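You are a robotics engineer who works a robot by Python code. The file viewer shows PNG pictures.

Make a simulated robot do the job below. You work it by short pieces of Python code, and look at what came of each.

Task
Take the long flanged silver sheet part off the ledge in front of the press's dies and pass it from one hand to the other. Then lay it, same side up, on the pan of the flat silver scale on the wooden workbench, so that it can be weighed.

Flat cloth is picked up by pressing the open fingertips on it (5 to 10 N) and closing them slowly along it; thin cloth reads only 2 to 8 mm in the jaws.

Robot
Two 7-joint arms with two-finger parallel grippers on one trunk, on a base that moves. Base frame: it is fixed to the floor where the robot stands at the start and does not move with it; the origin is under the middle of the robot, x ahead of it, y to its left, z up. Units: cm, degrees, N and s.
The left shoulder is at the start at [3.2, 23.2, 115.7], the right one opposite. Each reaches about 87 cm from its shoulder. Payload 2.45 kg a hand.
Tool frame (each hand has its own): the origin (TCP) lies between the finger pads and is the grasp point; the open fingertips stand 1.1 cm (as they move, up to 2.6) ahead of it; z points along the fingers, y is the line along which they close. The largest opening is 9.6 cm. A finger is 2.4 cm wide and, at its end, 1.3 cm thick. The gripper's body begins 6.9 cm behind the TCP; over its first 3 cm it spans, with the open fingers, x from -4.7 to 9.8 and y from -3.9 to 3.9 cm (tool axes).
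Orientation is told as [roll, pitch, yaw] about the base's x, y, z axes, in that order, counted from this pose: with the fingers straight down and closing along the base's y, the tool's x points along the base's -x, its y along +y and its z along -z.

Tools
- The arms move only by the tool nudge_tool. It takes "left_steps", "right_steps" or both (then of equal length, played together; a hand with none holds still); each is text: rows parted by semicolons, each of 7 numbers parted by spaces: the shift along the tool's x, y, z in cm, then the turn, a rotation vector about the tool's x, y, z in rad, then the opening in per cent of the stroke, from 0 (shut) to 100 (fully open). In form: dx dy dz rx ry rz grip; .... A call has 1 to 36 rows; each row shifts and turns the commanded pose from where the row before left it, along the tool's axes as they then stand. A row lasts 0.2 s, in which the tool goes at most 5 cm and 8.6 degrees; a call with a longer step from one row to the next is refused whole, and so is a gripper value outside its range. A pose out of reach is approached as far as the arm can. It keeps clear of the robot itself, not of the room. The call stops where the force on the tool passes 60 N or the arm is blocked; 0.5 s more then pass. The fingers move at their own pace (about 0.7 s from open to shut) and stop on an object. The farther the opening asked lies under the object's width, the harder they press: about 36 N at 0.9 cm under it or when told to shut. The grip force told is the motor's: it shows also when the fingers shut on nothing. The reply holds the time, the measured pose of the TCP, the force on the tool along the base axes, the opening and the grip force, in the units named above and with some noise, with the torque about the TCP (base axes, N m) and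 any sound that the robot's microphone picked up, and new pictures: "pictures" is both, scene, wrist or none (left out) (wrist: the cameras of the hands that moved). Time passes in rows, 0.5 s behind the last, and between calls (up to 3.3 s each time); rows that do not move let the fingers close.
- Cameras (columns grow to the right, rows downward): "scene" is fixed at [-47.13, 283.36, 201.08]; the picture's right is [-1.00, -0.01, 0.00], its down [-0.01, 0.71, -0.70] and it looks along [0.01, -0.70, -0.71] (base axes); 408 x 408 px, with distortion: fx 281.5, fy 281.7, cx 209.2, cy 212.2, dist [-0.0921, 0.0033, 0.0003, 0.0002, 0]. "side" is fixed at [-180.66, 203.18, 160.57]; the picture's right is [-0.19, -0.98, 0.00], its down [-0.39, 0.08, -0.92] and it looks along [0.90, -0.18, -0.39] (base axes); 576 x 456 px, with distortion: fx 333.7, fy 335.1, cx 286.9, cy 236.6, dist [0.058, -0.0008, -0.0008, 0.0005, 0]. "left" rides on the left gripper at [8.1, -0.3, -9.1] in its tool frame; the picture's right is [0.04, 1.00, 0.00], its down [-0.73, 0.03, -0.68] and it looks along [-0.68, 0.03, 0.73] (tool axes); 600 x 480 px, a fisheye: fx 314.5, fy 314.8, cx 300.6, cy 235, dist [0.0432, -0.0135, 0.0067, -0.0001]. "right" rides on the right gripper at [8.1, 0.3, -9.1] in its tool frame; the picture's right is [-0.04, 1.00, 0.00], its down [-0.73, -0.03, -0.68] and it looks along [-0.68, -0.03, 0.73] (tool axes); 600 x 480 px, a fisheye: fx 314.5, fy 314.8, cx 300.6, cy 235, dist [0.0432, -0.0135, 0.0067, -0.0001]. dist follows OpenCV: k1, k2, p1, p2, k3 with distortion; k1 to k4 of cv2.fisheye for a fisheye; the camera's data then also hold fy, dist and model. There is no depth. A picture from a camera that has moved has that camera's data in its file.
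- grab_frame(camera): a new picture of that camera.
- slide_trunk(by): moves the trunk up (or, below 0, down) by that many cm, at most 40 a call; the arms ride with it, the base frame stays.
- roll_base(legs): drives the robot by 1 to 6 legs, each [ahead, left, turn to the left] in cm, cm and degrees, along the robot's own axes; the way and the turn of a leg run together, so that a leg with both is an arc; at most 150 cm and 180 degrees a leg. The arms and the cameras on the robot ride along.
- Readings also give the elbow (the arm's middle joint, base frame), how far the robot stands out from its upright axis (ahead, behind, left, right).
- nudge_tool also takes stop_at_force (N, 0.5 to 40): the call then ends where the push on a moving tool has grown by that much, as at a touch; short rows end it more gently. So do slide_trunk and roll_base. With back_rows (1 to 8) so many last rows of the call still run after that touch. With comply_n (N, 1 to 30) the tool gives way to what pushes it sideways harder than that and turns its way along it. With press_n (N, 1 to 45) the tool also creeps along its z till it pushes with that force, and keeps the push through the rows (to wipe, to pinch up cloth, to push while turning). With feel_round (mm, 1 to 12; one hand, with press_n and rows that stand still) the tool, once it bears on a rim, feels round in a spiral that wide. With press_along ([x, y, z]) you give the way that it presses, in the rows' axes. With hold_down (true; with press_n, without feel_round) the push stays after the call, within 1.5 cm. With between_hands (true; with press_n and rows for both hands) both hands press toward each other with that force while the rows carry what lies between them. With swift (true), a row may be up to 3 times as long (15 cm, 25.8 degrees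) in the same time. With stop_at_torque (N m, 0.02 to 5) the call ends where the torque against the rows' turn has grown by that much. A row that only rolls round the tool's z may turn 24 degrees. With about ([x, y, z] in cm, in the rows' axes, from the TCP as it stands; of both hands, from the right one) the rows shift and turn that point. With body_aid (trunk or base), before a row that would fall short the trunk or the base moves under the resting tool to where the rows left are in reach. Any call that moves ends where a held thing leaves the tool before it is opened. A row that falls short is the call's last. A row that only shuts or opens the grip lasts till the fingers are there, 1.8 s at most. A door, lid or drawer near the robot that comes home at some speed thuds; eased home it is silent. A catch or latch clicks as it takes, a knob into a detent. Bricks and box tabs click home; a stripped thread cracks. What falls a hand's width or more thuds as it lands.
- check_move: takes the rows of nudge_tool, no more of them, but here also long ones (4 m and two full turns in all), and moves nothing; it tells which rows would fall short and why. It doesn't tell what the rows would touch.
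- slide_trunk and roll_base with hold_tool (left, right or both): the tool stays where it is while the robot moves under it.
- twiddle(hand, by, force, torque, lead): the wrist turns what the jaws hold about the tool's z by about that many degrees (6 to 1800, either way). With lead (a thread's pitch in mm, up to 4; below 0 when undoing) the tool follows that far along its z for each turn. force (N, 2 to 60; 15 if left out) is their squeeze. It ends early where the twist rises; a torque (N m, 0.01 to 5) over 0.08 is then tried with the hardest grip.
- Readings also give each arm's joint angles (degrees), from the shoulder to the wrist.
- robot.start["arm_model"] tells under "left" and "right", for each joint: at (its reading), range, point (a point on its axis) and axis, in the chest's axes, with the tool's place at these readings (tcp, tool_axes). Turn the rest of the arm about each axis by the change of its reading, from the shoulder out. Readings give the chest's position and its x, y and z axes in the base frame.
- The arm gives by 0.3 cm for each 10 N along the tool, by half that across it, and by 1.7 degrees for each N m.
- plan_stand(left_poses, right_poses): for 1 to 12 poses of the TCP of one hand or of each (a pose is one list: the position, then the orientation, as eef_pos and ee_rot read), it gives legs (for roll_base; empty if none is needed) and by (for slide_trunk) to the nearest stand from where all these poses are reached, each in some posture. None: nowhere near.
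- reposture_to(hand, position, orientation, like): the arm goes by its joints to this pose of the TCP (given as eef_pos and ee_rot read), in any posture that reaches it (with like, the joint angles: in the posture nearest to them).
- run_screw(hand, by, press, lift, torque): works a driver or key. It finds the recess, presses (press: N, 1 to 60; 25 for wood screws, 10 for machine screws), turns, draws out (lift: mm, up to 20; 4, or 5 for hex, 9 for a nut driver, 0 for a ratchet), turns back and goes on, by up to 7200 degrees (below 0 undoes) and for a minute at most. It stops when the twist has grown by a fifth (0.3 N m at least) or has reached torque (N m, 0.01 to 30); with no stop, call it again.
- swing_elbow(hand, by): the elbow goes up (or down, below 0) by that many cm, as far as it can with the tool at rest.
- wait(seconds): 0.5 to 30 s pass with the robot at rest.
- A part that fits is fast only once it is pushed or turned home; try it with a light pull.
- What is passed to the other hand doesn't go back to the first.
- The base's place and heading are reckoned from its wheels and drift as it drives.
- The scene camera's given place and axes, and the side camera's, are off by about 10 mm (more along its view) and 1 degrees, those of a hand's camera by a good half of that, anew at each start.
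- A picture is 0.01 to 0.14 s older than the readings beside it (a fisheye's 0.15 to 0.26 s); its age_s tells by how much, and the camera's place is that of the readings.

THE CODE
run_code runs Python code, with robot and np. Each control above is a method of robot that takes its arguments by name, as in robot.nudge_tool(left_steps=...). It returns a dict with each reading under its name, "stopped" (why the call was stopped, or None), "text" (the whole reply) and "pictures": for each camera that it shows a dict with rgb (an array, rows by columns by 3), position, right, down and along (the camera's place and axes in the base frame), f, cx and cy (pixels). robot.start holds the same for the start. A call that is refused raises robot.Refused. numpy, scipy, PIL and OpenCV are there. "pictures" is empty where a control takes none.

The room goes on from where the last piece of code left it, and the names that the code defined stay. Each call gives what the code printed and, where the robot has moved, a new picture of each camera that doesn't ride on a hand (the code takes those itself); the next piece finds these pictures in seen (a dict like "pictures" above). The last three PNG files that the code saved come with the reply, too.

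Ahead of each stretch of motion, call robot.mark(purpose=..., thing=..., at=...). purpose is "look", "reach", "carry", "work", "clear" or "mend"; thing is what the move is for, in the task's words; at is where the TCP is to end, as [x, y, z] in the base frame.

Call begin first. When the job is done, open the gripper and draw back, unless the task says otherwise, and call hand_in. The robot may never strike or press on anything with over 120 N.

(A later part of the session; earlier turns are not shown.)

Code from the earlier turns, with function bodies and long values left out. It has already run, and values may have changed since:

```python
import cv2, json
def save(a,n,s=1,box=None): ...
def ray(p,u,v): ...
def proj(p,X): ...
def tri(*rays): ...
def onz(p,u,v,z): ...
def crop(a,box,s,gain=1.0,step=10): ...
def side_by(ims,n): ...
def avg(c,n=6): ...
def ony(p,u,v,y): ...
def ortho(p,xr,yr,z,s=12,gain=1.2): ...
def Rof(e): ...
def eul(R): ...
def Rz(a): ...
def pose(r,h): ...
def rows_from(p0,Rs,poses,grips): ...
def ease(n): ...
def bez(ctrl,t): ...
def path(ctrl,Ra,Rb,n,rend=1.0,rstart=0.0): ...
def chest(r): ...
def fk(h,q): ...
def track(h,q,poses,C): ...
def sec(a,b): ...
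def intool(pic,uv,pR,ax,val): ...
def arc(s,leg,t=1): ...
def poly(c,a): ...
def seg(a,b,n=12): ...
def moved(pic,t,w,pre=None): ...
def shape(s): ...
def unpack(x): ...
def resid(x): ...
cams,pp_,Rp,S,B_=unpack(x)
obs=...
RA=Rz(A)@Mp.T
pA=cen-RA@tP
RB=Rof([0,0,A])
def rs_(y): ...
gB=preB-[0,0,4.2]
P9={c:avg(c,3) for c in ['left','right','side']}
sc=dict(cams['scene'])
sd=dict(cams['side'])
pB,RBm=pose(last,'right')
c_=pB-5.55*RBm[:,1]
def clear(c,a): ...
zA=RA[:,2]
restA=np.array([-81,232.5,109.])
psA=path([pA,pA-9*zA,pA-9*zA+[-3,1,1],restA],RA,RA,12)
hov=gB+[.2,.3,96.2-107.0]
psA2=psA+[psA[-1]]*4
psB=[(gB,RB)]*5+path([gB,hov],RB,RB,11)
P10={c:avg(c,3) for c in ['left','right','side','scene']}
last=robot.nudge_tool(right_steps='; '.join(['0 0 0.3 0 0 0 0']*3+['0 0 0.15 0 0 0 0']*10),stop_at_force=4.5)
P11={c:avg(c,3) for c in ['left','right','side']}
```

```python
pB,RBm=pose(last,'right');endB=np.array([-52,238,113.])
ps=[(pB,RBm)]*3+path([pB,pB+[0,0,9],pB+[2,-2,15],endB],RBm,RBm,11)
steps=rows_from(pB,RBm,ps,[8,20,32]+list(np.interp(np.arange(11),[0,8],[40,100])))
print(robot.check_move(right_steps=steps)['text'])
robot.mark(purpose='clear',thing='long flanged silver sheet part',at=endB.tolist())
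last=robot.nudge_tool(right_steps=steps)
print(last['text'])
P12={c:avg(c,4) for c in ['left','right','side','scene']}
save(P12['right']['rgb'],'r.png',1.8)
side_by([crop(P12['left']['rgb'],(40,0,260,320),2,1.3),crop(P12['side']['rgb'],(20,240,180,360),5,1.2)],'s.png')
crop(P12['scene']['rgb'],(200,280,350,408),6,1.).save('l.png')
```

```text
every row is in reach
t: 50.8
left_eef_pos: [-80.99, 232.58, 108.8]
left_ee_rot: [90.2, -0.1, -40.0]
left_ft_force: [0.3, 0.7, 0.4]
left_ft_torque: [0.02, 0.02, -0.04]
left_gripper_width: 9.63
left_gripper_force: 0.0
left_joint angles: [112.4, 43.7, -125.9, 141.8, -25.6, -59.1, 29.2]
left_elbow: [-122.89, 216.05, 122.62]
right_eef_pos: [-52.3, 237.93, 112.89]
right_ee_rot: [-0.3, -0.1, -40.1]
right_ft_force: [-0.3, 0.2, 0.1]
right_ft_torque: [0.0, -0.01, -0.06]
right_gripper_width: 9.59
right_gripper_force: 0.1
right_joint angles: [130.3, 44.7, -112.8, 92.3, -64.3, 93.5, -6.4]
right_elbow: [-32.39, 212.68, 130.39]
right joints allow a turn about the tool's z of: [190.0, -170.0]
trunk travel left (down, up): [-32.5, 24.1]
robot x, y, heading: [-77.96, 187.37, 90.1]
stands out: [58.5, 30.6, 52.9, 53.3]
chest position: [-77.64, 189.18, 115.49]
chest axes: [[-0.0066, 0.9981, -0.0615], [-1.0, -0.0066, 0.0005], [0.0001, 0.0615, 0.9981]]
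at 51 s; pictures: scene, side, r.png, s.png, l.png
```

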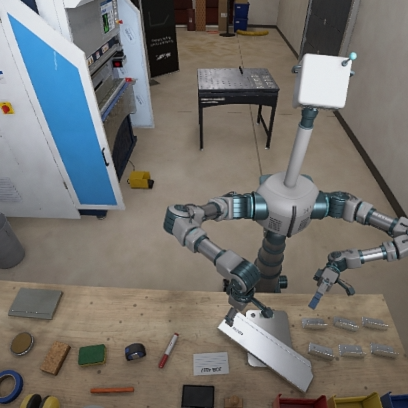

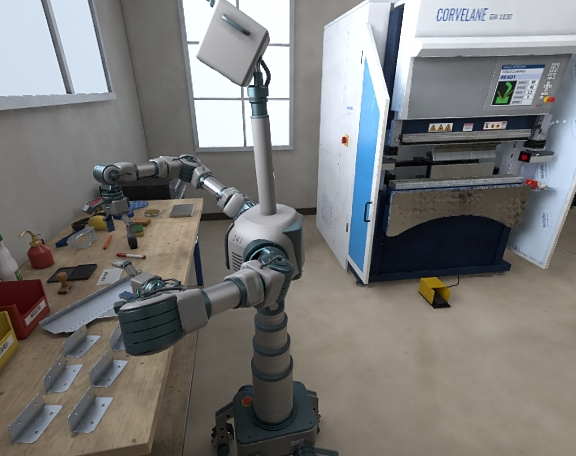

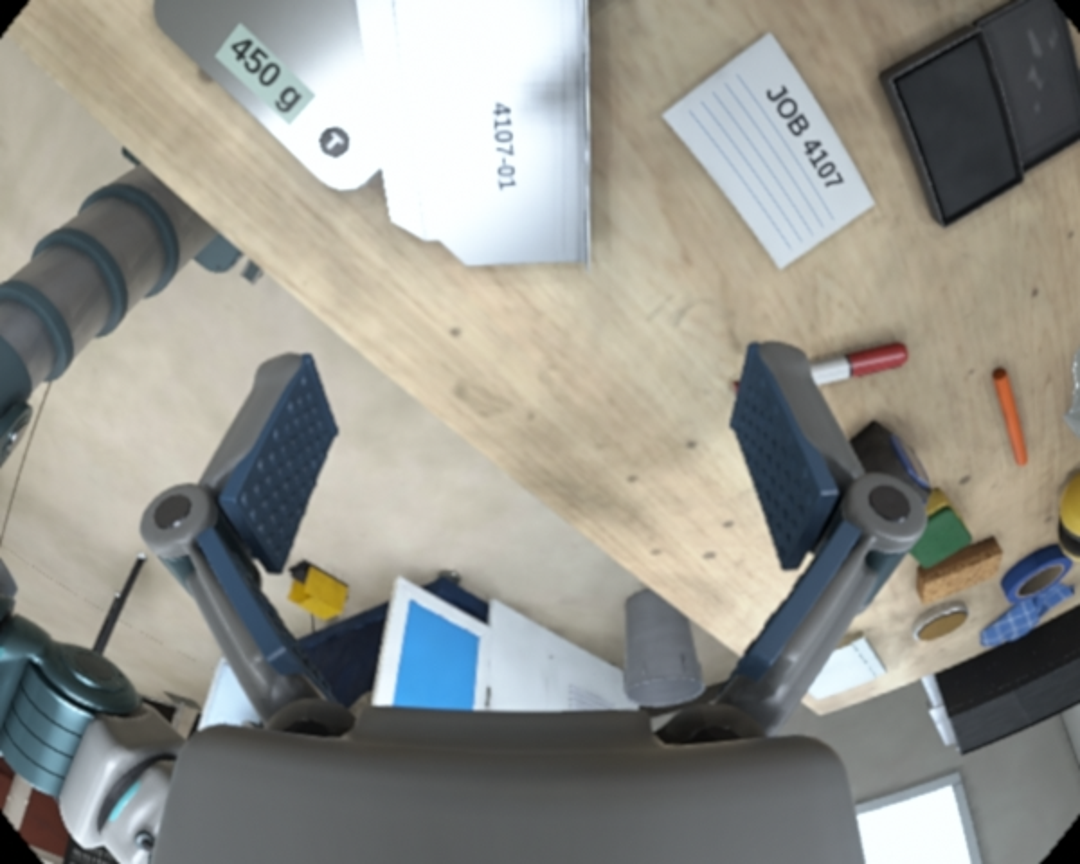

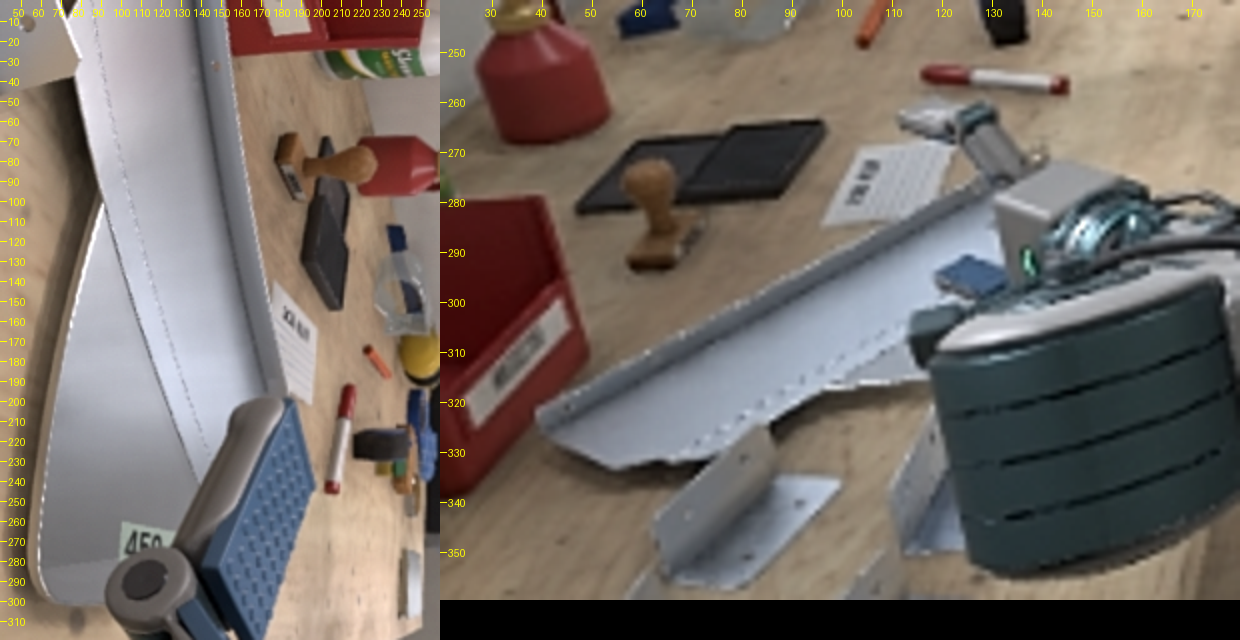

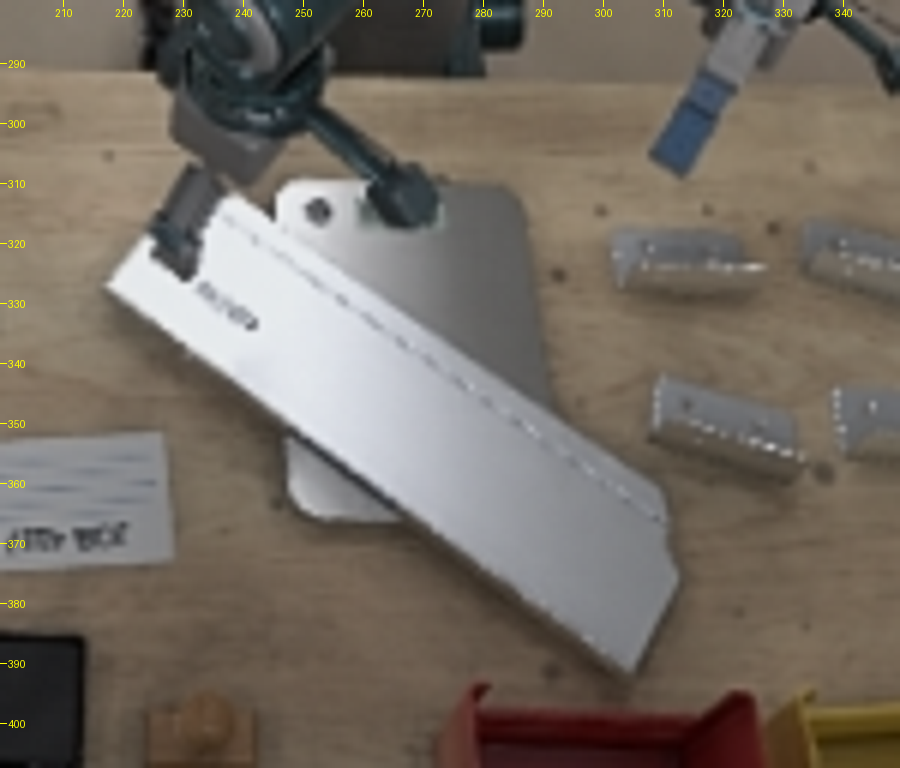

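Request:
hand_in()

```text
Handed in.
```

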